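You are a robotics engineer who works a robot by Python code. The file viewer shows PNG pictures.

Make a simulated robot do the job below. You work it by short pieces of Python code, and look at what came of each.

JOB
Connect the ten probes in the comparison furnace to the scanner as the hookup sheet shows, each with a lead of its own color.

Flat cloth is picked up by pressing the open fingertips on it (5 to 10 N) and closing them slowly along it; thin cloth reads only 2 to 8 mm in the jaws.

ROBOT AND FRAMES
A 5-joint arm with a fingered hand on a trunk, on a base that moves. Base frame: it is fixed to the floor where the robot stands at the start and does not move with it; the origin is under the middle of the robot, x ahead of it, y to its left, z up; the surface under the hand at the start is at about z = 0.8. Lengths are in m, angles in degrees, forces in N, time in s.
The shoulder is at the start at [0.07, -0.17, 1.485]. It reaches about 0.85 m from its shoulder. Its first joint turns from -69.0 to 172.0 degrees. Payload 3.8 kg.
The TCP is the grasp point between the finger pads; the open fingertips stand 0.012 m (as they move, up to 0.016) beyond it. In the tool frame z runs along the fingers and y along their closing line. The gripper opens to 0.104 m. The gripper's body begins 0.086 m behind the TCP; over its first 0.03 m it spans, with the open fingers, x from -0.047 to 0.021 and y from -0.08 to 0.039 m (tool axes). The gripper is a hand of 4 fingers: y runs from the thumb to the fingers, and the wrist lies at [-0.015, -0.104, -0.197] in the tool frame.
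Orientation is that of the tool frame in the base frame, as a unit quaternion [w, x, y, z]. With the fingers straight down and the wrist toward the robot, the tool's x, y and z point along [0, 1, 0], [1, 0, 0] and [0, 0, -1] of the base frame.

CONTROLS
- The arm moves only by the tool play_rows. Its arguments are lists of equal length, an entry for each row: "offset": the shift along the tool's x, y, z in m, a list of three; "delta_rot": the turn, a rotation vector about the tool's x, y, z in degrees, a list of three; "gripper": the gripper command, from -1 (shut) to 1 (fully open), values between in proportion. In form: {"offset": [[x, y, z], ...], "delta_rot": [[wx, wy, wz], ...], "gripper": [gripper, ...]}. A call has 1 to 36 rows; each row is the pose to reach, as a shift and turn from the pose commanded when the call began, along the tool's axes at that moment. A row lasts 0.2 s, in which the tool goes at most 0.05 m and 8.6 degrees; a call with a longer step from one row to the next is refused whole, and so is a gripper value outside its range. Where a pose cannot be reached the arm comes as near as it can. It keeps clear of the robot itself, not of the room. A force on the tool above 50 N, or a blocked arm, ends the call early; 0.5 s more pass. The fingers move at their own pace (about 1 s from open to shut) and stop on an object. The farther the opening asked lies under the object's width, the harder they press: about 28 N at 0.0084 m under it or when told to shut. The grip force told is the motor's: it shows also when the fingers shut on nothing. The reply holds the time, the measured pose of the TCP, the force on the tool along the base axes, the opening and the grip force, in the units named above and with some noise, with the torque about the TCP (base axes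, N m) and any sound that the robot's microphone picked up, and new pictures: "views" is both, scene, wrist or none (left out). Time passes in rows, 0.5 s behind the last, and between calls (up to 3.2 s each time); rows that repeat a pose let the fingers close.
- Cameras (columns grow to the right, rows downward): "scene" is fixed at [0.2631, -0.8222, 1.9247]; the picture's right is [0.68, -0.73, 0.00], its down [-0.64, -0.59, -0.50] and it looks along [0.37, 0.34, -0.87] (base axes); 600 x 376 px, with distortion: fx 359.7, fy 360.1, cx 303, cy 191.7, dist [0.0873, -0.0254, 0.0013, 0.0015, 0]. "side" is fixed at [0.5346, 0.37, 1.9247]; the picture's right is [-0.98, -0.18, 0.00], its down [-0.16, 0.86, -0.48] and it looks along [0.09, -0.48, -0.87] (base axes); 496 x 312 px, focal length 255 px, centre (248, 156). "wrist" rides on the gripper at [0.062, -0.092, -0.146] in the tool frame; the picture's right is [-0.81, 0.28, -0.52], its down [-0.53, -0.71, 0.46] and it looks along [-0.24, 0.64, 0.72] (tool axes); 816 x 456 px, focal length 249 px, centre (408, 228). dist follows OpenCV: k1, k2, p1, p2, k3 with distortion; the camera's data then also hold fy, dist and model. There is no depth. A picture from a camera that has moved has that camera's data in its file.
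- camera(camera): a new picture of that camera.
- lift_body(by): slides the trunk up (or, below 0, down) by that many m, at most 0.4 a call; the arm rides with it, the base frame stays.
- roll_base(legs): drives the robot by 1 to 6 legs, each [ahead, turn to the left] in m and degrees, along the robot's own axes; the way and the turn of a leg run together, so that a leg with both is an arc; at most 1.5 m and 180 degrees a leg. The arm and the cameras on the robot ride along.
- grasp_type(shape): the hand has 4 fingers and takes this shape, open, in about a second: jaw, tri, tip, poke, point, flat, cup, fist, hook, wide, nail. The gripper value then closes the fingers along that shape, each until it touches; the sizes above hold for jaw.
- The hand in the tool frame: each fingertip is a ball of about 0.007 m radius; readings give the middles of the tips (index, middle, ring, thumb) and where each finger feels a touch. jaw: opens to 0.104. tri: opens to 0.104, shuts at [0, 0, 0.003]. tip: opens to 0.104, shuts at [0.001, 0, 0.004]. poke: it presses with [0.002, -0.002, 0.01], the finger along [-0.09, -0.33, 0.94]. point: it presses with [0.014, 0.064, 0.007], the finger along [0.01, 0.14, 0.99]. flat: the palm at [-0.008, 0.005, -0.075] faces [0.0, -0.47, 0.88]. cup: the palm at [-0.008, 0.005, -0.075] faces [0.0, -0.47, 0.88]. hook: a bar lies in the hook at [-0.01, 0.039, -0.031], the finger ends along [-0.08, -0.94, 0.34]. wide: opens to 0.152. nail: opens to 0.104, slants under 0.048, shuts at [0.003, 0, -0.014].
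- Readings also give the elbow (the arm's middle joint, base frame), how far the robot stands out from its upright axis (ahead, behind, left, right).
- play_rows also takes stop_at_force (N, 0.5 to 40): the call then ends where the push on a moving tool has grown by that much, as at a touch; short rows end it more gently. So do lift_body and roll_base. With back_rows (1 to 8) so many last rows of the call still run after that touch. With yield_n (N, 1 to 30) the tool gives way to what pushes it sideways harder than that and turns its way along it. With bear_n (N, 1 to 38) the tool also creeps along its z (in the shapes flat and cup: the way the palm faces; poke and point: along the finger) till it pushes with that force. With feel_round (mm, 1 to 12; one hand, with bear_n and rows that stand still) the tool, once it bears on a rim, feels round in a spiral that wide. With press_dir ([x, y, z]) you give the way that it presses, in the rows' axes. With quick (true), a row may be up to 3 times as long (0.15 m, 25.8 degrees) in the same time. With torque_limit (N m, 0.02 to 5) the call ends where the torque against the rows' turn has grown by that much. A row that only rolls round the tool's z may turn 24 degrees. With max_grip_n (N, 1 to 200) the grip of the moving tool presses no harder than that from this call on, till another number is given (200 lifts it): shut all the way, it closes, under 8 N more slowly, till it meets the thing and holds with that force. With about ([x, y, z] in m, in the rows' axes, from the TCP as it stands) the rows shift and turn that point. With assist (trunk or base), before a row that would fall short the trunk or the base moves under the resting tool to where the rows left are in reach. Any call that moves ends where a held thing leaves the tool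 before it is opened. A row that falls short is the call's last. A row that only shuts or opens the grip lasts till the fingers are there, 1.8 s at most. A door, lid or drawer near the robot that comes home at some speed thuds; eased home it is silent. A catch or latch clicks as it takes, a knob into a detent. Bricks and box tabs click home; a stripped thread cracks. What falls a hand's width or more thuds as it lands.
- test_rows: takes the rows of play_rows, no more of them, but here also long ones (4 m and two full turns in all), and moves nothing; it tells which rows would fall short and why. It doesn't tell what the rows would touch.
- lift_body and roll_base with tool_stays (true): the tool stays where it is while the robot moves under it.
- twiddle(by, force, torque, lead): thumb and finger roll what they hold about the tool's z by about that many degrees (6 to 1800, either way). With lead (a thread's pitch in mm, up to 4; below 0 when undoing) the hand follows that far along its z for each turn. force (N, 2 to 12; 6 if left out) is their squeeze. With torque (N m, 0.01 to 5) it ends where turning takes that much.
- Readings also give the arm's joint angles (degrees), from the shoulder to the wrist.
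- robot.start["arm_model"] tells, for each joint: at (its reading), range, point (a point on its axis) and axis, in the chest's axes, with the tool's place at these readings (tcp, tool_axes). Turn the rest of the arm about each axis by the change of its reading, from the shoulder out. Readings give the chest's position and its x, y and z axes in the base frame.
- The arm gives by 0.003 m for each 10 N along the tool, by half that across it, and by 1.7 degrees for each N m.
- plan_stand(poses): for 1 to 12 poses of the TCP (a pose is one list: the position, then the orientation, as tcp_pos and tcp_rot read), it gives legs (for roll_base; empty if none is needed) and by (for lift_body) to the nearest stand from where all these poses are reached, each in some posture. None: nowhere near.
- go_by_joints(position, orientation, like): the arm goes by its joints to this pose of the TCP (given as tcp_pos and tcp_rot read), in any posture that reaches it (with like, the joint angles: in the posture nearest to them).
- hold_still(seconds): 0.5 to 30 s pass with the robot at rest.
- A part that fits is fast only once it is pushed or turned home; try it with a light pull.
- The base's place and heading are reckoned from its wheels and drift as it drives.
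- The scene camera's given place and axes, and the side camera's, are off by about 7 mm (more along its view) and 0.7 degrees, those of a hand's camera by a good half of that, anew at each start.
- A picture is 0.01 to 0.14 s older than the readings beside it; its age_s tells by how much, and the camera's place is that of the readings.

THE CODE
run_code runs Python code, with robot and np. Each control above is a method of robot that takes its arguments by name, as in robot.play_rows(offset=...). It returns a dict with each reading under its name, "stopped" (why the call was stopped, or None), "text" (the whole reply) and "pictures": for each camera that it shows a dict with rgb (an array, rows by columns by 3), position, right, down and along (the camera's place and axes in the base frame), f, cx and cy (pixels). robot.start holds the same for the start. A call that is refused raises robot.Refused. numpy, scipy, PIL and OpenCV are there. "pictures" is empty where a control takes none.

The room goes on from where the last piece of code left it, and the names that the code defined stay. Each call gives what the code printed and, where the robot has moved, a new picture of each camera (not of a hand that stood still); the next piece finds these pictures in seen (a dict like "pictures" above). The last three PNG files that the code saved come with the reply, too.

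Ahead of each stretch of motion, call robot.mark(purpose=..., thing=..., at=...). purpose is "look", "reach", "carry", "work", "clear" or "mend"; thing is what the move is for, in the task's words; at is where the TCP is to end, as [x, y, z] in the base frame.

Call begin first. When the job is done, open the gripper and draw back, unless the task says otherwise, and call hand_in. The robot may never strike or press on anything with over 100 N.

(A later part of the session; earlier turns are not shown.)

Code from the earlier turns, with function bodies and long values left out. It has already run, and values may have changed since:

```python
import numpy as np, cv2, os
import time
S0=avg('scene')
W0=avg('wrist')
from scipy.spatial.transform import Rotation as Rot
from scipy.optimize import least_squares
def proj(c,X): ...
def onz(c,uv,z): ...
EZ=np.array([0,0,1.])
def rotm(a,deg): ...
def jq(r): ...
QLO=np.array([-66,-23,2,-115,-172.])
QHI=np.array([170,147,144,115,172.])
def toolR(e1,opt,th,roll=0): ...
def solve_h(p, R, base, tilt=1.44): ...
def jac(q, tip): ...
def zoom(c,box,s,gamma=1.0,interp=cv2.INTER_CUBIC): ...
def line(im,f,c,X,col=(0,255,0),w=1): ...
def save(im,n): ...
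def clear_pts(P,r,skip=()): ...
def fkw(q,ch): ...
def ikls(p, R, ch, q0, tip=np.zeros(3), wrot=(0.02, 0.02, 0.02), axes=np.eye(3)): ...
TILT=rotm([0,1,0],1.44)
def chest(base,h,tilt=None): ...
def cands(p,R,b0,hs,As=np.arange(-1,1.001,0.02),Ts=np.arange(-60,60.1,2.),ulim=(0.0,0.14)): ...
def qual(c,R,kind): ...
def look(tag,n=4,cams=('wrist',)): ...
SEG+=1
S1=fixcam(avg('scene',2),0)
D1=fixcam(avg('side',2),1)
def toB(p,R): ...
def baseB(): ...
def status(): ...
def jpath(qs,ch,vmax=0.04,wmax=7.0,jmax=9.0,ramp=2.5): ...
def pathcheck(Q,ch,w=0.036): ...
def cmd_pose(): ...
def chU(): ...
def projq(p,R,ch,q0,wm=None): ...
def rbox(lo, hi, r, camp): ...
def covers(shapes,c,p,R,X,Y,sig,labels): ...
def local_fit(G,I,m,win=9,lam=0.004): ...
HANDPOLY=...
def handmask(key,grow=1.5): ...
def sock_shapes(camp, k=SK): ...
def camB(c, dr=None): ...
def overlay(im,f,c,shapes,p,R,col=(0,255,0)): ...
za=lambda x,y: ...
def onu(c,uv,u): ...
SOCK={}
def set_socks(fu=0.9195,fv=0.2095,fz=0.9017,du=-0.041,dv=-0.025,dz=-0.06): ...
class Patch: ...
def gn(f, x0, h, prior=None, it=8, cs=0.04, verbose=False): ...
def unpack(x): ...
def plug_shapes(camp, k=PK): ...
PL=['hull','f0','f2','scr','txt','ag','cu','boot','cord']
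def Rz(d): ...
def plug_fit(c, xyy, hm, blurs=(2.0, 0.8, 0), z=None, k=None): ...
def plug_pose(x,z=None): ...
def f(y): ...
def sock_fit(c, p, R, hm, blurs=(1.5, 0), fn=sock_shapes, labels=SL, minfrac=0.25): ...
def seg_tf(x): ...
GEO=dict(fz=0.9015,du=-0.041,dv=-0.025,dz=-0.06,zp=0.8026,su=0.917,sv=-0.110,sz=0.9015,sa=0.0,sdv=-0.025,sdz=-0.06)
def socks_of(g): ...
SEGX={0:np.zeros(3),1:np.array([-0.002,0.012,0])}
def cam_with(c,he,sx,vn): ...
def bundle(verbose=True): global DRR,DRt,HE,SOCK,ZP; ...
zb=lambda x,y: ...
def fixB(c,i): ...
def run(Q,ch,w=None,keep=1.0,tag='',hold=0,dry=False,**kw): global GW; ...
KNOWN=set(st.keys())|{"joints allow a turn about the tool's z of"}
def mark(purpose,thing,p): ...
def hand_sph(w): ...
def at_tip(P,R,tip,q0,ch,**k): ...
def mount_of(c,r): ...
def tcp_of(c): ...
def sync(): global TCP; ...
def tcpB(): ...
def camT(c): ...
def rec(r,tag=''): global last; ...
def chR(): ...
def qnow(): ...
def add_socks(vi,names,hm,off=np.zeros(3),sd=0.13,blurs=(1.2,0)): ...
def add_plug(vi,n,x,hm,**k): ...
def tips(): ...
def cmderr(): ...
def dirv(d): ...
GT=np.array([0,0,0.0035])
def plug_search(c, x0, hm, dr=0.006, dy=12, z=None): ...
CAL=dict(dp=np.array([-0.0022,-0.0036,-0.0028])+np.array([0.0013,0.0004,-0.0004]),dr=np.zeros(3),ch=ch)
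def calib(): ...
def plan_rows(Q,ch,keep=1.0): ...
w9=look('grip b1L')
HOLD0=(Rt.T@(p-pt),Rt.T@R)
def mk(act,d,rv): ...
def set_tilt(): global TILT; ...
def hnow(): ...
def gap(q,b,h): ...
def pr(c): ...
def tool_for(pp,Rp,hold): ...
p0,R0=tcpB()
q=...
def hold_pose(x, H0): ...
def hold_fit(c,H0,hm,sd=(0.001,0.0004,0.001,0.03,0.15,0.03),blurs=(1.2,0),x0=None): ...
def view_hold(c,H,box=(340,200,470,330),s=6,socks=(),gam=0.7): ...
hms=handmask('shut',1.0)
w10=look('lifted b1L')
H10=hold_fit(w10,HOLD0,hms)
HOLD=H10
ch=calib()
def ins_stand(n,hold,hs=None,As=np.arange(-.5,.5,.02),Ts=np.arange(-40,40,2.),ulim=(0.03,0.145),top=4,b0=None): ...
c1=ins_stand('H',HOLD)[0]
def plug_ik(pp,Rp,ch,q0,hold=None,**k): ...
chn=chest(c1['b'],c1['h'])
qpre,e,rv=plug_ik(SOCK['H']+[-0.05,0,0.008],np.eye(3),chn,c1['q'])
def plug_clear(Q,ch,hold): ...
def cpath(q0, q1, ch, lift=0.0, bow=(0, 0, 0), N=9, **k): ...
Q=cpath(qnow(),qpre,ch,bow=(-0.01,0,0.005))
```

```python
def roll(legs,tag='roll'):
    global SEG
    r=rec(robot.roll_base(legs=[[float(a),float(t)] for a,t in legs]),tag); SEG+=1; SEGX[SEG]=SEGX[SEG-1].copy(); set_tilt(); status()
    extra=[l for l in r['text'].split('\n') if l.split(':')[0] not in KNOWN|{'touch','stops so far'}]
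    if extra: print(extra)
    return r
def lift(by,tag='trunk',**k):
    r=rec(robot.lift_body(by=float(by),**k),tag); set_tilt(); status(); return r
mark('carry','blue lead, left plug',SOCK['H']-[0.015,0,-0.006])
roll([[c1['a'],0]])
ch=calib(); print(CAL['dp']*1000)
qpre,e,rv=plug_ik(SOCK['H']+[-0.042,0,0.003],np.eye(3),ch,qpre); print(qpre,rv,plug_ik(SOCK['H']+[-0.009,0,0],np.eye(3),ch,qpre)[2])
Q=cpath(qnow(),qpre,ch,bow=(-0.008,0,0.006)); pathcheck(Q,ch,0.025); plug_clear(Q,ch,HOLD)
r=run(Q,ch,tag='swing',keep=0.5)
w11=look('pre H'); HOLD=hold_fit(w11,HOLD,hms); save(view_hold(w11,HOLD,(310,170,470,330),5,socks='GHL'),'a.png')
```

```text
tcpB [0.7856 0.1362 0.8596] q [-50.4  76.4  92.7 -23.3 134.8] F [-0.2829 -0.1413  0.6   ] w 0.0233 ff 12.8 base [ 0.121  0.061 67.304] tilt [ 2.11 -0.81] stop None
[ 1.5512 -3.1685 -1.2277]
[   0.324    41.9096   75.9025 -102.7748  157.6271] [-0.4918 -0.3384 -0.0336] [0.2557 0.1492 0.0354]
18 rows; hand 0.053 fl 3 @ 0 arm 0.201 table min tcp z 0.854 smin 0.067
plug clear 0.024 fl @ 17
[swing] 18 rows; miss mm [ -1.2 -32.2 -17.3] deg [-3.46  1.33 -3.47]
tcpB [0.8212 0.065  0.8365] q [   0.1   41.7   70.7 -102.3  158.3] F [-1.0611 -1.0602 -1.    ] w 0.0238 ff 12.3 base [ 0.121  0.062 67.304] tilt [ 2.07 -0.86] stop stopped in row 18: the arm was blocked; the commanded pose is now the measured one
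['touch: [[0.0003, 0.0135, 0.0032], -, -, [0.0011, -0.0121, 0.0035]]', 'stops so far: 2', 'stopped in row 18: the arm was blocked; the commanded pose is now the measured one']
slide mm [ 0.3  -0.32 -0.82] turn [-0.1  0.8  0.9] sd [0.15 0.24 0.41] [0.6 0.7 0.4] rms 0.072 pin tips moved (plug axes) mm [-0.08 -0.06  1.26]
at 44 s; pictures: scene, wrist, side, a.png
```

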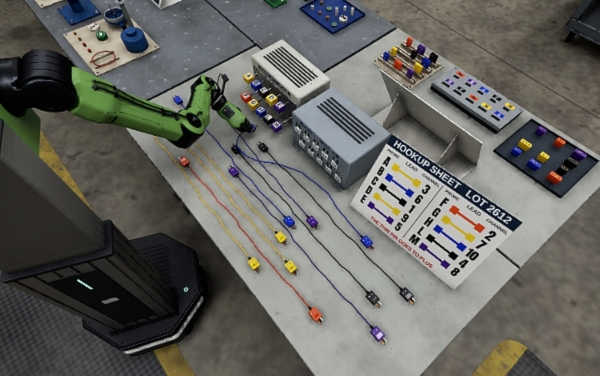

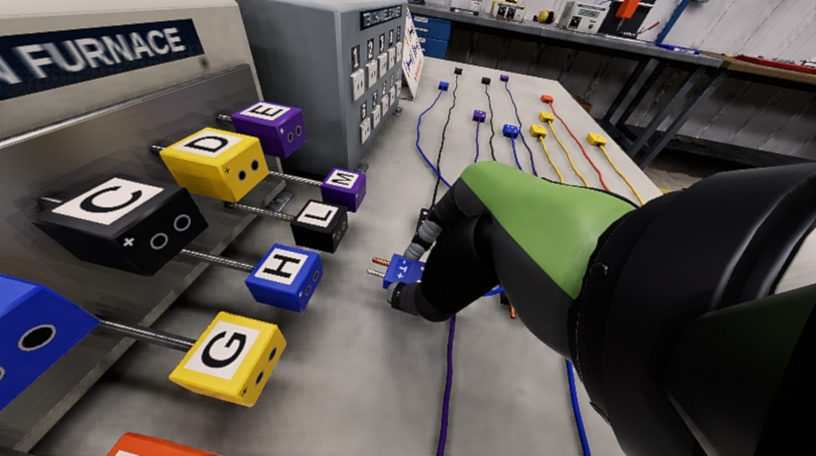

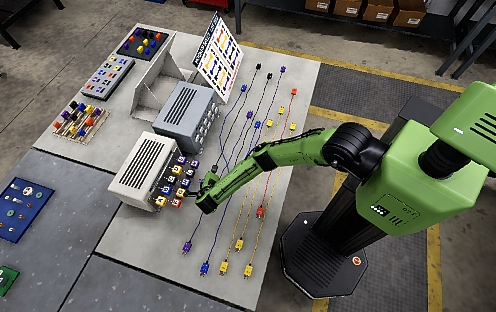

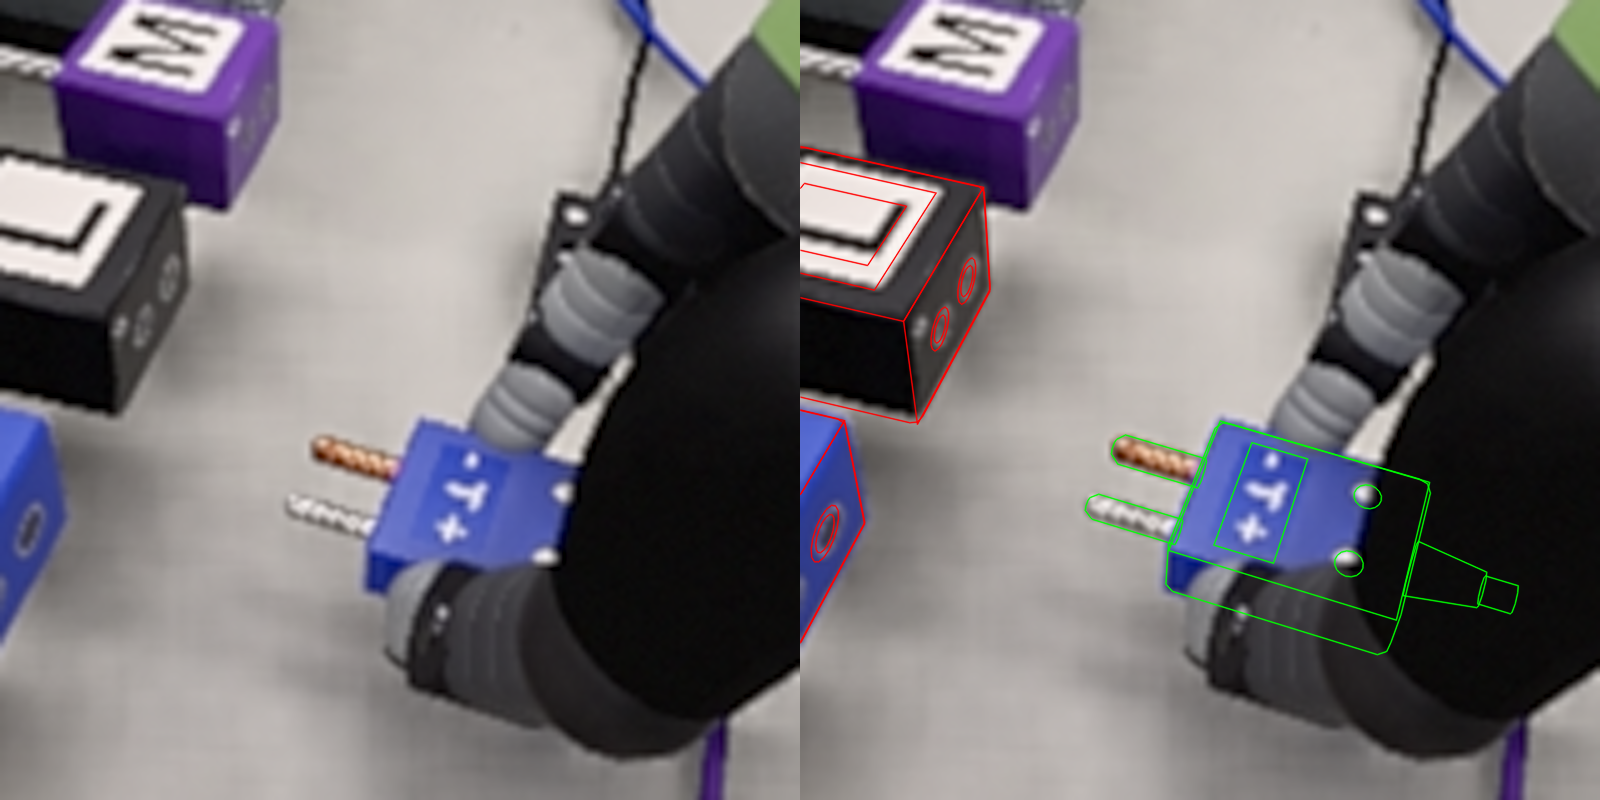

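```python
cu=chU(); qd=Q[-1]; qu=projq(*fkw(qd,ch)[2:],cu,qd); print('end: desired',qd.round(1),'upright',qu.round(1),'needed bias',(qd-qu).round(1),'got',(jq(last)-qu).round(1))
for x in Q[::3]:
    y=projq(*fkw(x,ch)[2:],cu,x); print(x.round(1),(x-y).round(1),((fkw(x,cu)[2]-fkw(y,cu)[2])*1000).round(0),((fkw(y,cu)[2]-fkw(x,ch)[2])*1000).round(0))
p,R=fkw(jq(last),cu)[2:]; p2,R2=fkw(qu,cu)[2:]; print('cart bias got',(p-p2)*1000,Rot.from_matrix(R@R2.T).as_rotvec(degrees=True))
p,R=fkw(qd,cu)[2:]; print('cart bias needed',(p-p2)*1000,Rot.from_matrix(R@R2.T).as_rotvec(degrees=True))
sync(); status(); cmderr()
```

```text
end: desired [   0.3   41.9   75.9 -102.8  157.6] upright [  5.2  41.5  63.3 -93.8 154. ] needed bias [-4.9  0.4 12.7 -9.   3.6] got [-5.1  0.2  7.4 -8.5  4.3]
[-50.5  76.5  93.6 -25.7 135.7] [ 0.4  0.7  7.2 -9.  -0.7] [-19.  22.   7.] [ -8. -10.  13.]
[-46.2  70.7  99.1 -43.5 139.6] [ 0.6  0.8  7.4 -9.3 -0.7] [-19.  23.  15.] [ -8. -10.   5.]
[-37.7  61.5 101.  -60.8 143.5] [-2.9  3.7  9.2 -9.   3.5] [-19.  15.  29.] [-8. -2. -9.]
[-27.2  53.1  99.3 -77.3 146.8] [-3.6  2.9 10.  -8.5  3.4] [-22.   8.  32.] [ -5.   5. -11.]
[-15.2  46.7  92.8 -91.9 150.4] [-4.1  1.8 10.9 -8.4  3.2] [-25.   4.  31.] [ -2.   8. -10.]
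[  -3.3   42.7   80.8 -101.5  155.5] [-4.7  0.7 12.3 -8.8  3.5] [-28.   6.  27.] [ 1.  6. -5.]
cart bias got [-29.745  -22.441    9.5053] [-4.0704 -0.6987 -3.548 ]
cart bias needed [-28.0185   8.5367  25.0002] [-0.8734 -1.9239 -0.0204]
tcpB [0.8212 0.065  0.8365] q [   0.1   41.7   70.7 -102.3  158.3] F [-1.0611 -1.0602 -1.    ] w 0.0238 ff 12.3 base [ 0.121  0.062 67.304] tilt [ 2.07 -0.86] stop stopped in row 18: the arm was blocked; the commanded pose is now the measured one
cmd-act mm [ 0.1 29.5 10.7] deg [ 2.69 -1.37  2.72] normal [ 0.17  0.78 -0.61 -0.37 -0.21  0.02] tangent mm [-2.7 16.7 20.7] along 16.5 rot/along [ 2.84 -1.45  2.88]
at 44 s; pictures: scene, wrist, side
```

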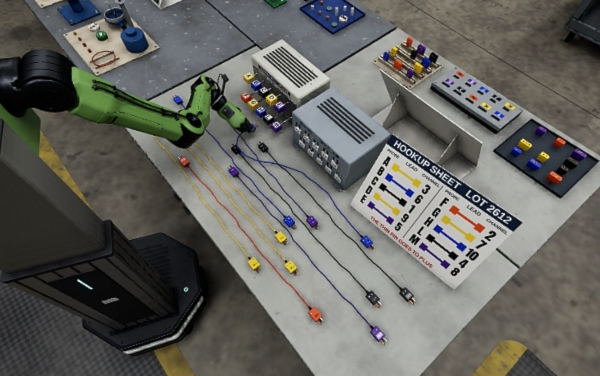

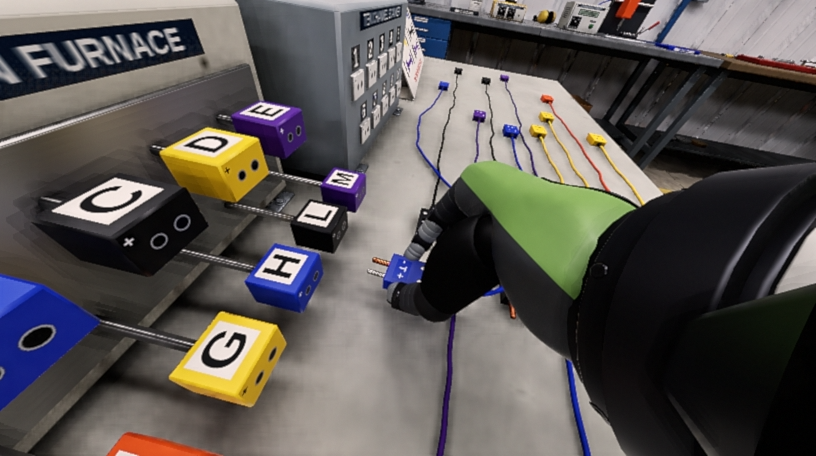

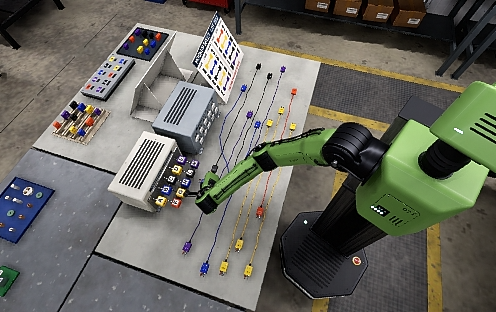

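```python
CLAMP=np.array([8.6,8.6,7.3,8.3,8.6])
def Jw(q,ch):
    J=jac(q,np.zeros(3)); return np.vstack([ch[1]@J[:3],ch[1]@J[3:]])
def pq(p,R,ch,q,n=5):
    q=np.array(q,float)
    for i in range(n):
        E,W,pp,RR=fkw(q,ch); e=np.r_[p-pp,Rot.from_matrix(R@RR.T).as_rotvec()]; J=Jw(q,ch)
        q=q+np.degrees(np.linalg.solve(J.T@J+1e-5*np.eye(5),J.T@e))
    return q
def q_cmd(qs,ch,cu):
    qu=pq(*fkw(qs,ch)[2:],cu,qs)
    for i in range(5):
        b=np.clip(pq(*fkw(qu,cu)[2:],ch,qs,3)-qu,-CLAMP,CLAMP); qu=qs-b if i else 0.5*(qu+qs-b)
    return qu
def cerr(q,b,h):
    ch=chest(b,h); cu=(np.array([b[0],b[1],h-0.002]),rotm(EZ,b[2])); qu=q_cmd(q,ch,cu)
    return np.linalg.norm(fkw(qu,cu)[2]-fkw(q,ch)[2]),q-qu
q=qnow(); ch=chR(); qu=q_cmd(q,ch,cu); cpz=toB(*cmd_pose()); print('check',(fkw(qu,cu)[2]-cpz[0])*1000,q-qu)
pi,Ri=tool_for(SOCK['H']-[0.009,0,0],np.eye(3),HOLD)
cs=cands(pi,Ri,baseB(),np.arange(1.20,1.47,0.04)+hnow()-1.36,As=np.arange(-.3,.5,.03),Ts=np.arange(-50,20,3.),ulim=(0.03,0.22))
for c_ in cs: qual(c_,Ri,'ins')
cs=[c for c in cs if c['qc']<6]; print(len(cs))
for c_ in cs: c_['gap'],c_['bias']=cerr(c_['q'],c_['b'],c_['h'])
for c_ in sorted(cs,key=lambda c:c['gap'])[:6]+sorted([c for c in cs if c['b'][0]<0.145],key=lambda c:c['gap'])[:6]: pr(c_)
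print(cerr(c1['q'],baseB(),hnow()))
```

```text
check [ 0.9318  3.6766 -0.0899] [-4.8485  0.3371  7.3    -8.3     3.6592]
103
a -0.210 t 16.2 h 1.240 b [ 0.068 -0.141 83.549] q [  27.   52.   48. -104.  146.] k [-1.1 -1.5  0.4] ax [0.9 0.1 0.4] s 0.18 gap 23 qc 5.6 tot 0.0
a -0.208 t 16.0 h 1.240 b [ 0.068 -0.139 83.304] q [  27.   52.   49. -104.  146.] k [-1.1 -1.5  0.4] ax [0.9 0.1 0.4] s 0.18 gap 23 qc 5.5 tot 0.0
a -0.183 t 13.0 h 1.240 b [ 0.07  -0.114 80.304] q [  25.   51.   54. -106.  146.] k [-0.9 -1.5  0.4] ax [0.9 0.2 0.4] s 0.18 gap 25 qc 5.5 tot 0.0
a -0.180 t 12.7 h 1.240 b [ 0.07  -0.111 79.987] q [  25.   51.   55. -107.  146.] k [-0.9 -1.5  0.4] ax [0.9 0.2 0.4] s 0.18 gap 25 qc 5.5 tot 0.0
a -0.156 t 10.0 h 1.240 b [ 0.073 -0.087 77.304] q [  23.   50.   59. -108.  146.] k [-0.8 -1.4  0.4] ax [0.9 0.2 0.4] s 0.17 gap 26 qc 5.9 tot 0.0
a -0.210 t 17.7 h 1.280 b [ 0.071 -0.142 85.015] q [ 26.  51.  41. -98. 149.] k [-1.2 -1.5  0.6] ax [0.9 0.1 0.4] s 0.17 gap 26 qc 5.9 tot 0.0
a -0.210 t 16.2 h 1.240 b [ 0.068 -0.141 83.549] q [  27.   52.   48. -104.  146.] k [-1.1 -1.5  0.4] ax [0.9 0.1 0.4] s 0.18 gap 23 qc 5.6 tot 0.0
a -0.208 t 16.0 h 1.240 b [ 0.068 -0.139 83.304] q [  27.   52.   49. -104.  146.] k [-1.1 -1.5  0.4] ax [0.9 0.1 0.4] s 0.18 gap 23 qc 5.5 tot 0.0
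a -0.183 t 13.0 h 1.240 b [ 0.07  -0.114 80.304] q [  25.   51.   54. -106.  146.] k [-0.9 -1.5  0.4] ax [0.9 0.2 0.4] s 0.18 gap 25 qc 5.5 tot 0.0
a -0.180 t 12.7 h 1.240 b [ 0.07  -0.111 79.987] q [  25.   51.   55. -107.  146.] k [-0.9 -1.5  0.4] ax [0.9 0.2 0.4] s 0.18 gap 25 qc 5.5 tot 0.0
a -0.156 t 10.0 h 1.240 b [ 0.073 -0.087 77.304] q [  23.   50.   59. -108.  146.] k [-0.8 -1.4  0.4] ax [0.9 0.2 0.4] s 0.17 gap 26 qc 5.9 tot 0.0
a -0.210 t 17.7 h 1.280 b [ 0.071 -0.142 85.015] q [ 26.  51.  41. -98. 149.] k [-1.2 -1.5  0.6] ax [0.9 0.1 0.4] s 0.17 gap 26 qc 5.9 tot 0.0
(np.float64(0.045432225084888804), array([-5.7992,  0.2913,  7.3   , -8.3   ,  4.2223]))
at 44 s; pictures: scene, wrist, side
```

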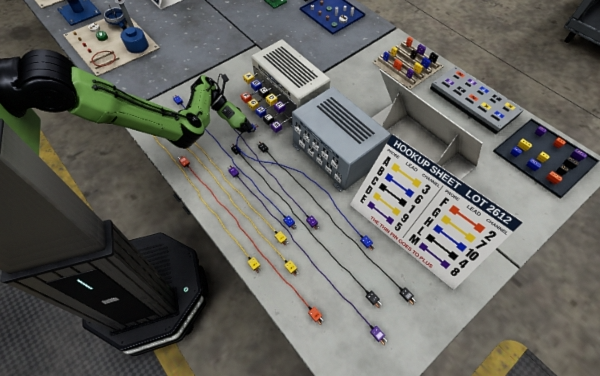

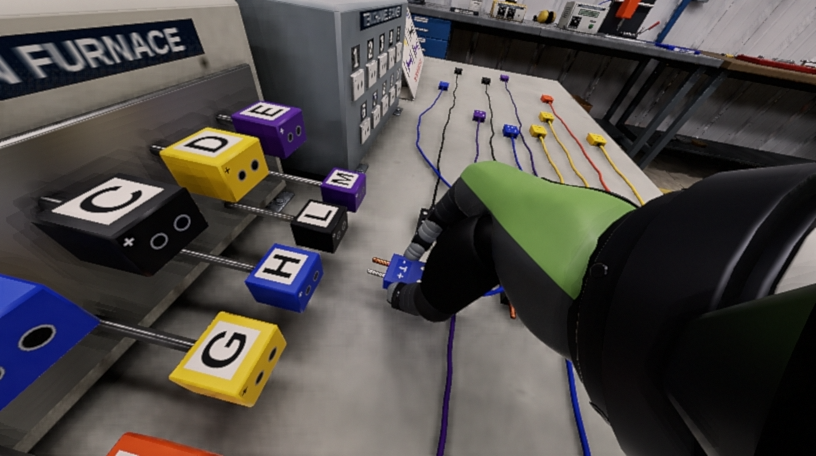

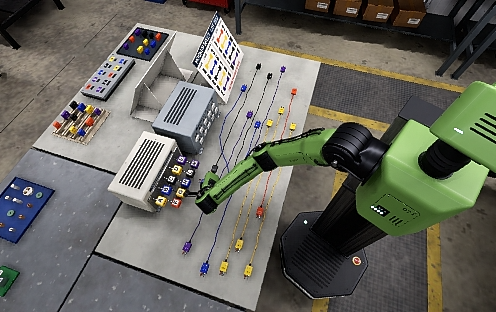

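```python
Sb=fixB(S0,0)
im,f_=zoom(Sb,(90,100,340,376),5,0.5)
for u in (0.45,0.5): line(im,f_,Sb,[[u,v,0] for v in np.arange(-1.2,1.01,0.1)],(0,255,255),1)
for v in np.arange(-1,1.01,0.2): cv2.putText(im,f'{v:.1f}',tuple(int(a) for a in f_(proj(Sb,[0.40,v,0]))),0,0.5,(255,0,0))
save(im,'a.png')
S1b=fixB(S1,0); im,f_=zoom(S1b,(0,60,260,376),4,0.55); save(im,'b.png')
save(np.hstack([zoom(W0,(520,330,620,456),6,0.5)[0],zoom(w11,(560,60,740,186),6,0.6)[0]]),'c.png')
```

```text
at 44 s; pictures: a.png, b.png, c.png
```

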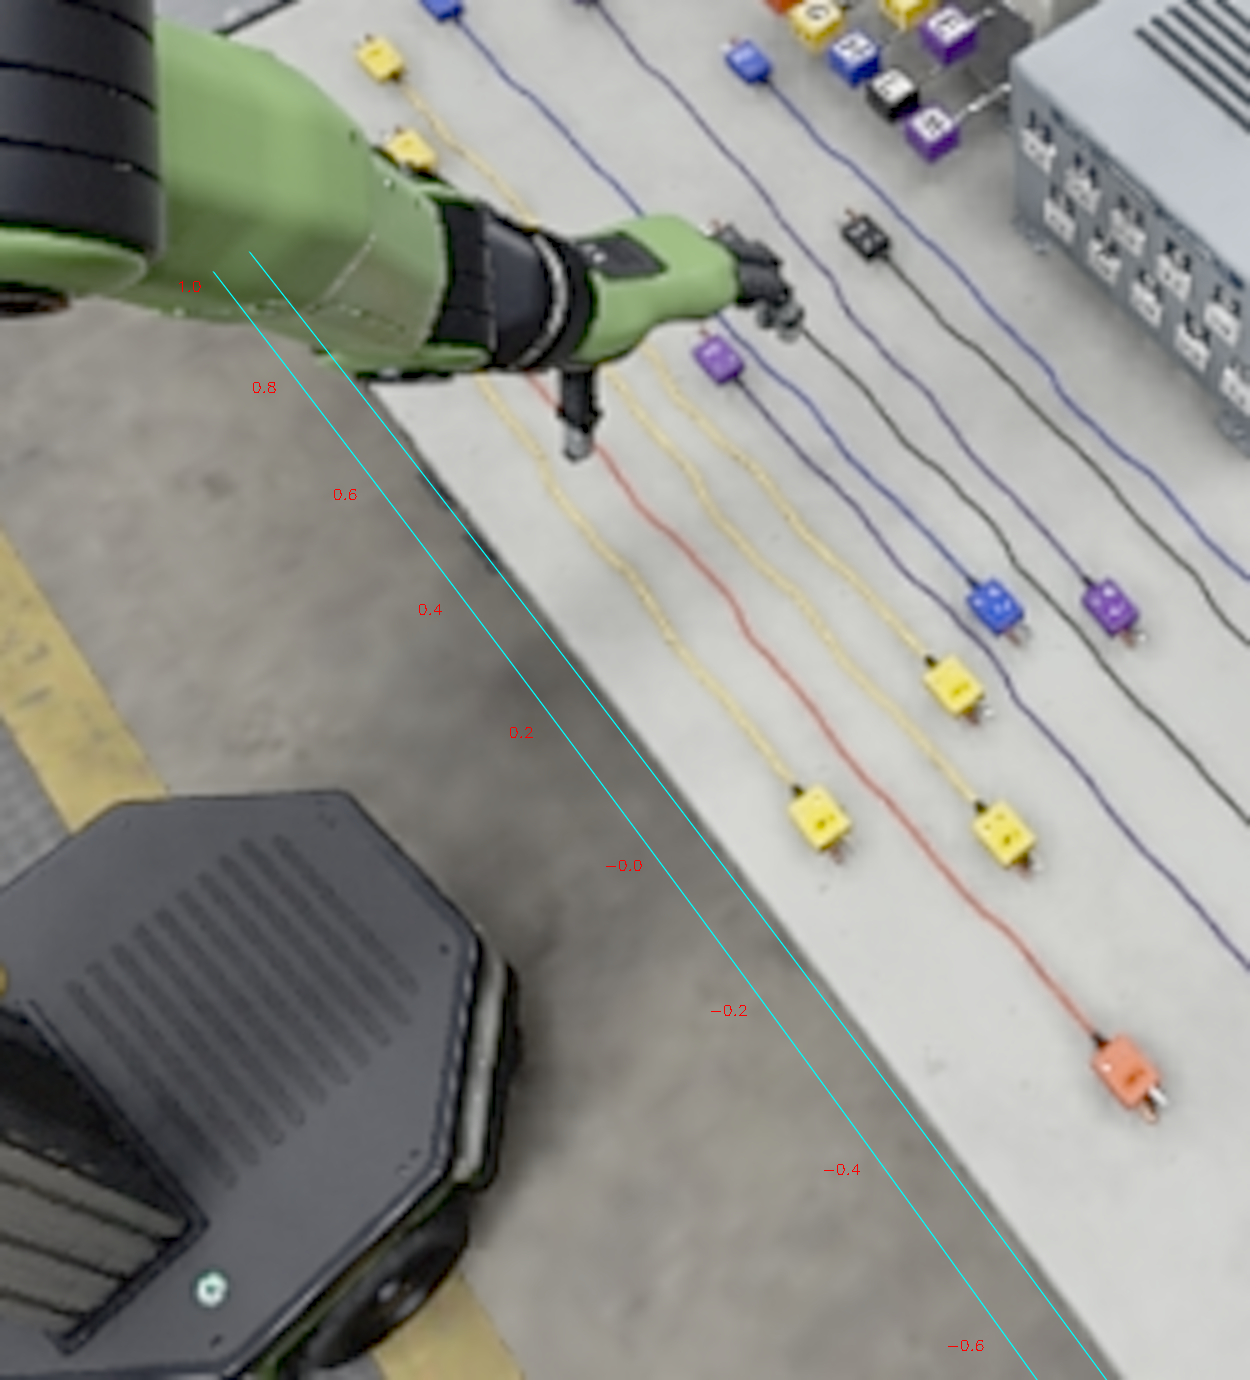

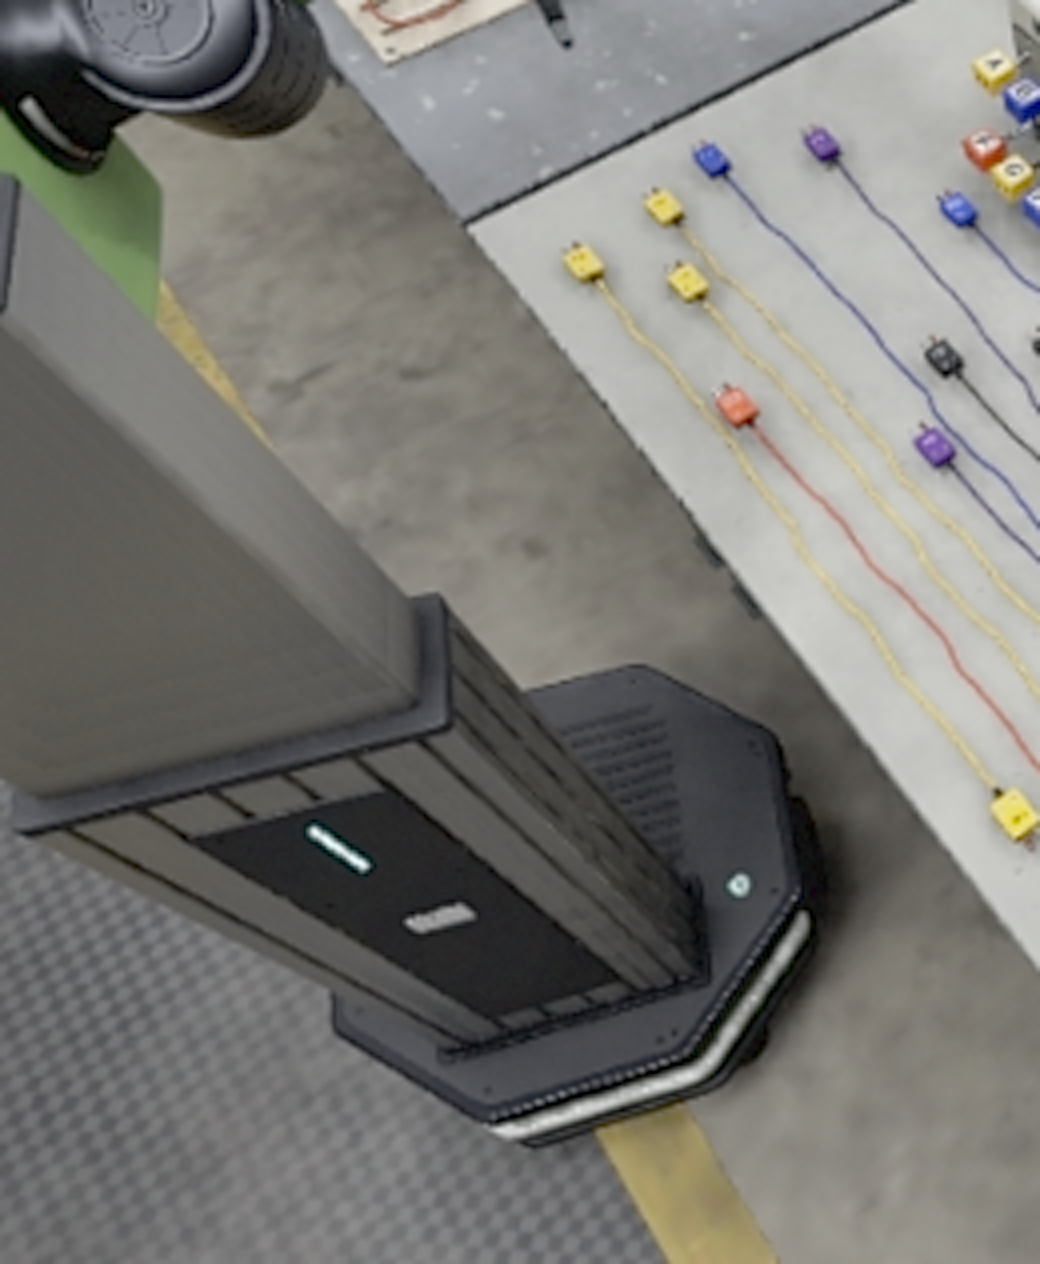

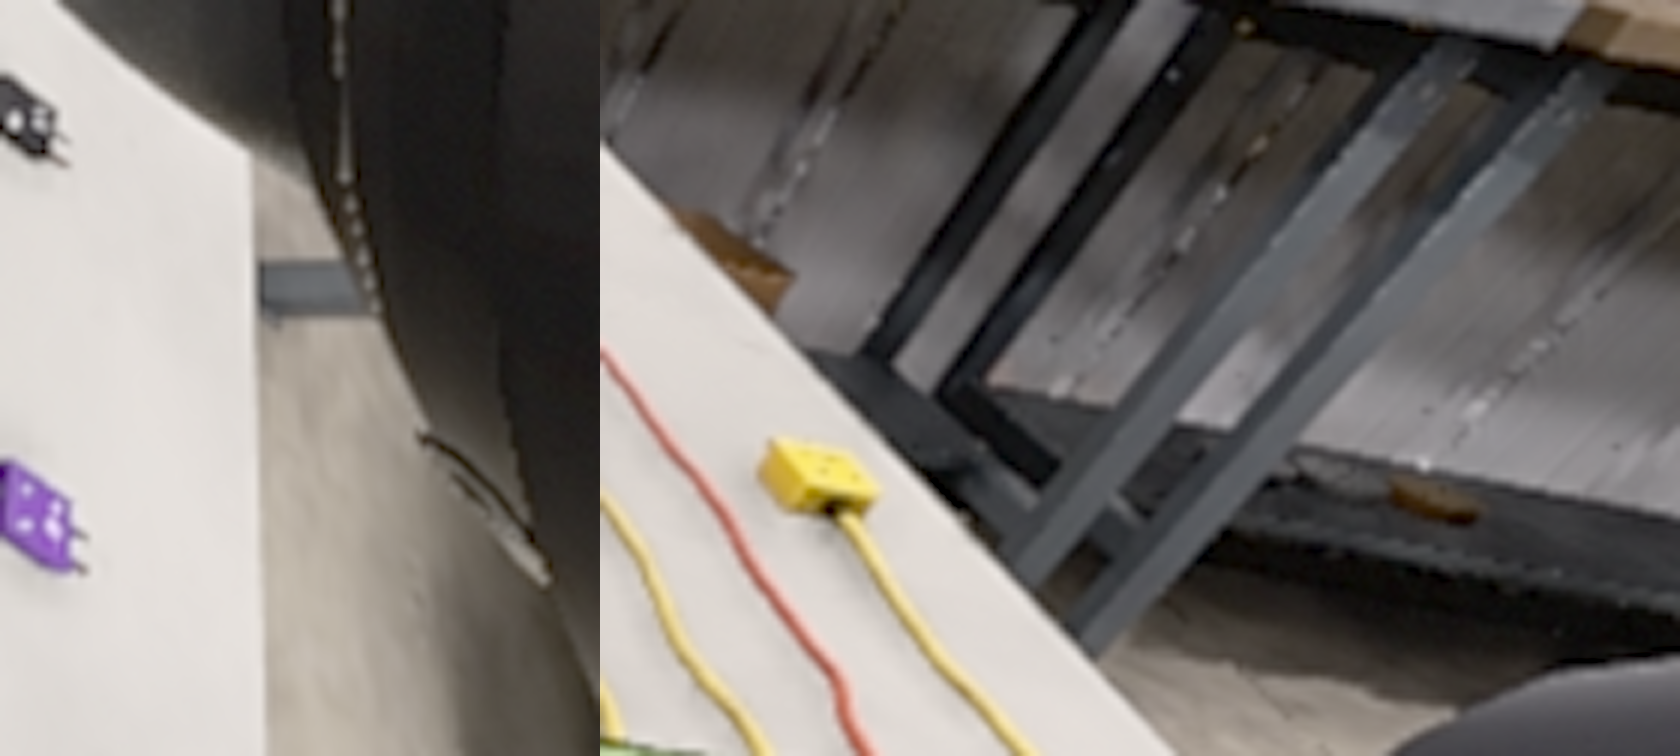

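```python
# column and chest corners, two views at stand 1 (base 0.129,0.098,67.3)
D1b=fixB(D1,1); b1_=(0.131,0.1,67.3); c_,Cb=chest(b1_,0.0)
for nm,uv,z in(('col foot rl',(440/4,60+1058/4),0.27),('col foot rr',(708/4,60+978/4),0.27),('col foot fr',(700/4,60+880/4),0.27),('deck',(770/4,60+738/4),0.27),('deck',(800/4,60+895/4),0.27),('deck',(700/4,60+1050/4),0.27),('deck',(492/4,60+1118/4),0.27),('deck',(640/4,60+665/4),0.27)):
    print(nm,[ (Cb.T@(onz(S1b,uv,zz)-c_))[:2] for zz in(0.2,0.27)])
for nm,uv in(('collar rr',(445/4,60+728/4)),('collar fr',(440/4,60+597/4)),('collar rl',(15/4,60+830/4))): print(nm,[ (Cb.T@(onz(S1b,uv,zz)-c_)) for zz in(0.9,1.0,1.1)])
def fmap(p,R,ub,vs,ps):
    im=np.full((len(ps),len(vs),3),255,np.uint8)
    for i,ps_ in enumerate(ps):
        for j,v in enumerate(vs):
            s=[x for x in solve_h(p,R,(ub,v,ps_),tilt=0) if x[0]>1.12 and x[0]<1.48]
            best=None
            for x in s:
                cc_=dict(b=(ub,v,ps_),h=x[0],q=x[1]); qual(cc_,R,KIND)
                if best is None or cc_['qc']<best['qc']: best=cc_
            if best:
                t=int(np.clip((best['h']-1.1)/0.4,0,1)*255); im[i,j]=(0,t,255-t) if best['qc']<3 else ((255,200,0) if best['qc']<8 else (255,190,190))
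    return im
TILT_SAVE=TILT.copy(); TILT=np.eye(3)
vs=np.arange(0.2,-0.701,-0.03); ps=np.arange(120,-61,-6)
def sheet(targets,ubs,name):
    global KIND
    rows=[]
    for ub in ubs:
        row=[]
        for nm,p,e1,opt,th in targets:
            KIND='ins' if e1[0]==1 else 'pick'
            im=cv2.resize(fmap(np.array(p),toolR(e1,opt,th),ub,vs,ps),None,fx=8,fy=8,interpolation=cv2.INTER_NEAREST)
            for v in(0,-0.3,-0.6): x=int((0.2-v)/0.03*8+4); cv2.line(im,(x,0),(x,999),(170,170,170))
            for a in(90,60,30,0): y=int((120-a)/6*8+4); cv2.line(im,(0,y),(999,y),(170,170,170))
            cv2.putText(im,f'{nm} {opt}{th} ub{ub}',(3,243),0,0.5,(0,0,0),1); cv2.rectangle(im,(0,0),(im.shape[1]-1,im.shape[0]-1),(0,0,0)); row.append(im)
        rows.append(np.hstack(row))
    save(np.vstack(rows),name)
t=time.time()
sheet([('A',(0.895,0.22,0.91),(1,0,0),'L',27),('H',(0.856,0.095,0.85),(1,0,0),'L',27),('p1L',(0.787,0.344,0.81),(0,1,0),'L',27),('y3L',(0.517,0.35,0.81),(0,1,0),'L',27),('k1L',(0.81,-0.03,0.81),(0,1,0),'L',27),('oL',(0.54,0.107,0.81),(0,1,0),'L',27)],(0.25,0.3,0.35),'a.png')
sheet([('1',(0.89,-0.11,0.91),(1,0,0),'R',40),('10',(0.89,-0.335,0.85),(1,0,0),'R',40),('b1R',(0.843,-0.557,0.81),(0,-1,0),'R',40),('y3R',(0.508,-0.383,0.81),(0,-1,0),'R',40),('p2R',(0.661,-0.78,0.81),(0,-1,0),'R',40),('b2R',(0.689,-0.34,0.81),(0,-1,0),'R',40)],(0.25,0.3,0.35),'b.png')
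TILT=TILT_SAVE; print(time.time()-t)
```

```text
col foot rl [array([-0.1541,  0.1517]), array([-0.1773,  0.1259])]
col foot rr [array([-0.1589, -0.1356]), array([-0.1818, -0.1497])]
col foot fr [array([-0.0411, -0.14  ]), array([-0.0689, -0.1539])]
deck [array([ 0.1152, -0.2443]), array([ 0.0811, -0.2539])]
deck [array([-0.0954, -0.2496]), array([-0.121 , -0.2591])]
deck [array([-0.2352, -0.1182]), array([-0.2551, -0.133 ])]
deck [array([-0.2356,  0.1008]), array([-0.2554,  0.0772])]
deck [array([ 0.2666, -0.101 ]), array([ 0.2264, -0.1164])]
collar rr [array([-0.1455, -0.1157,  0.9051]), array([-0.2021, -0.1515,  1.0065]), array([-0.2587, -0.1873,  1.108 ])]
collar fr [array([-0.0305, -0.1164,  0.9053]), array([-0.0983, -0.1521,  1.0067]), array([-0.1661, -0.1878,  1.1081])]
collar rl [array([-0.1359,  0.163 ,  0.8941]), array([-0.1934,  0.1   ,  0.9966]), array([-0.2509,  0.037 ,  1.0991])]
59.349846839904785
at 44 s; pictures: a.png, b.png
```

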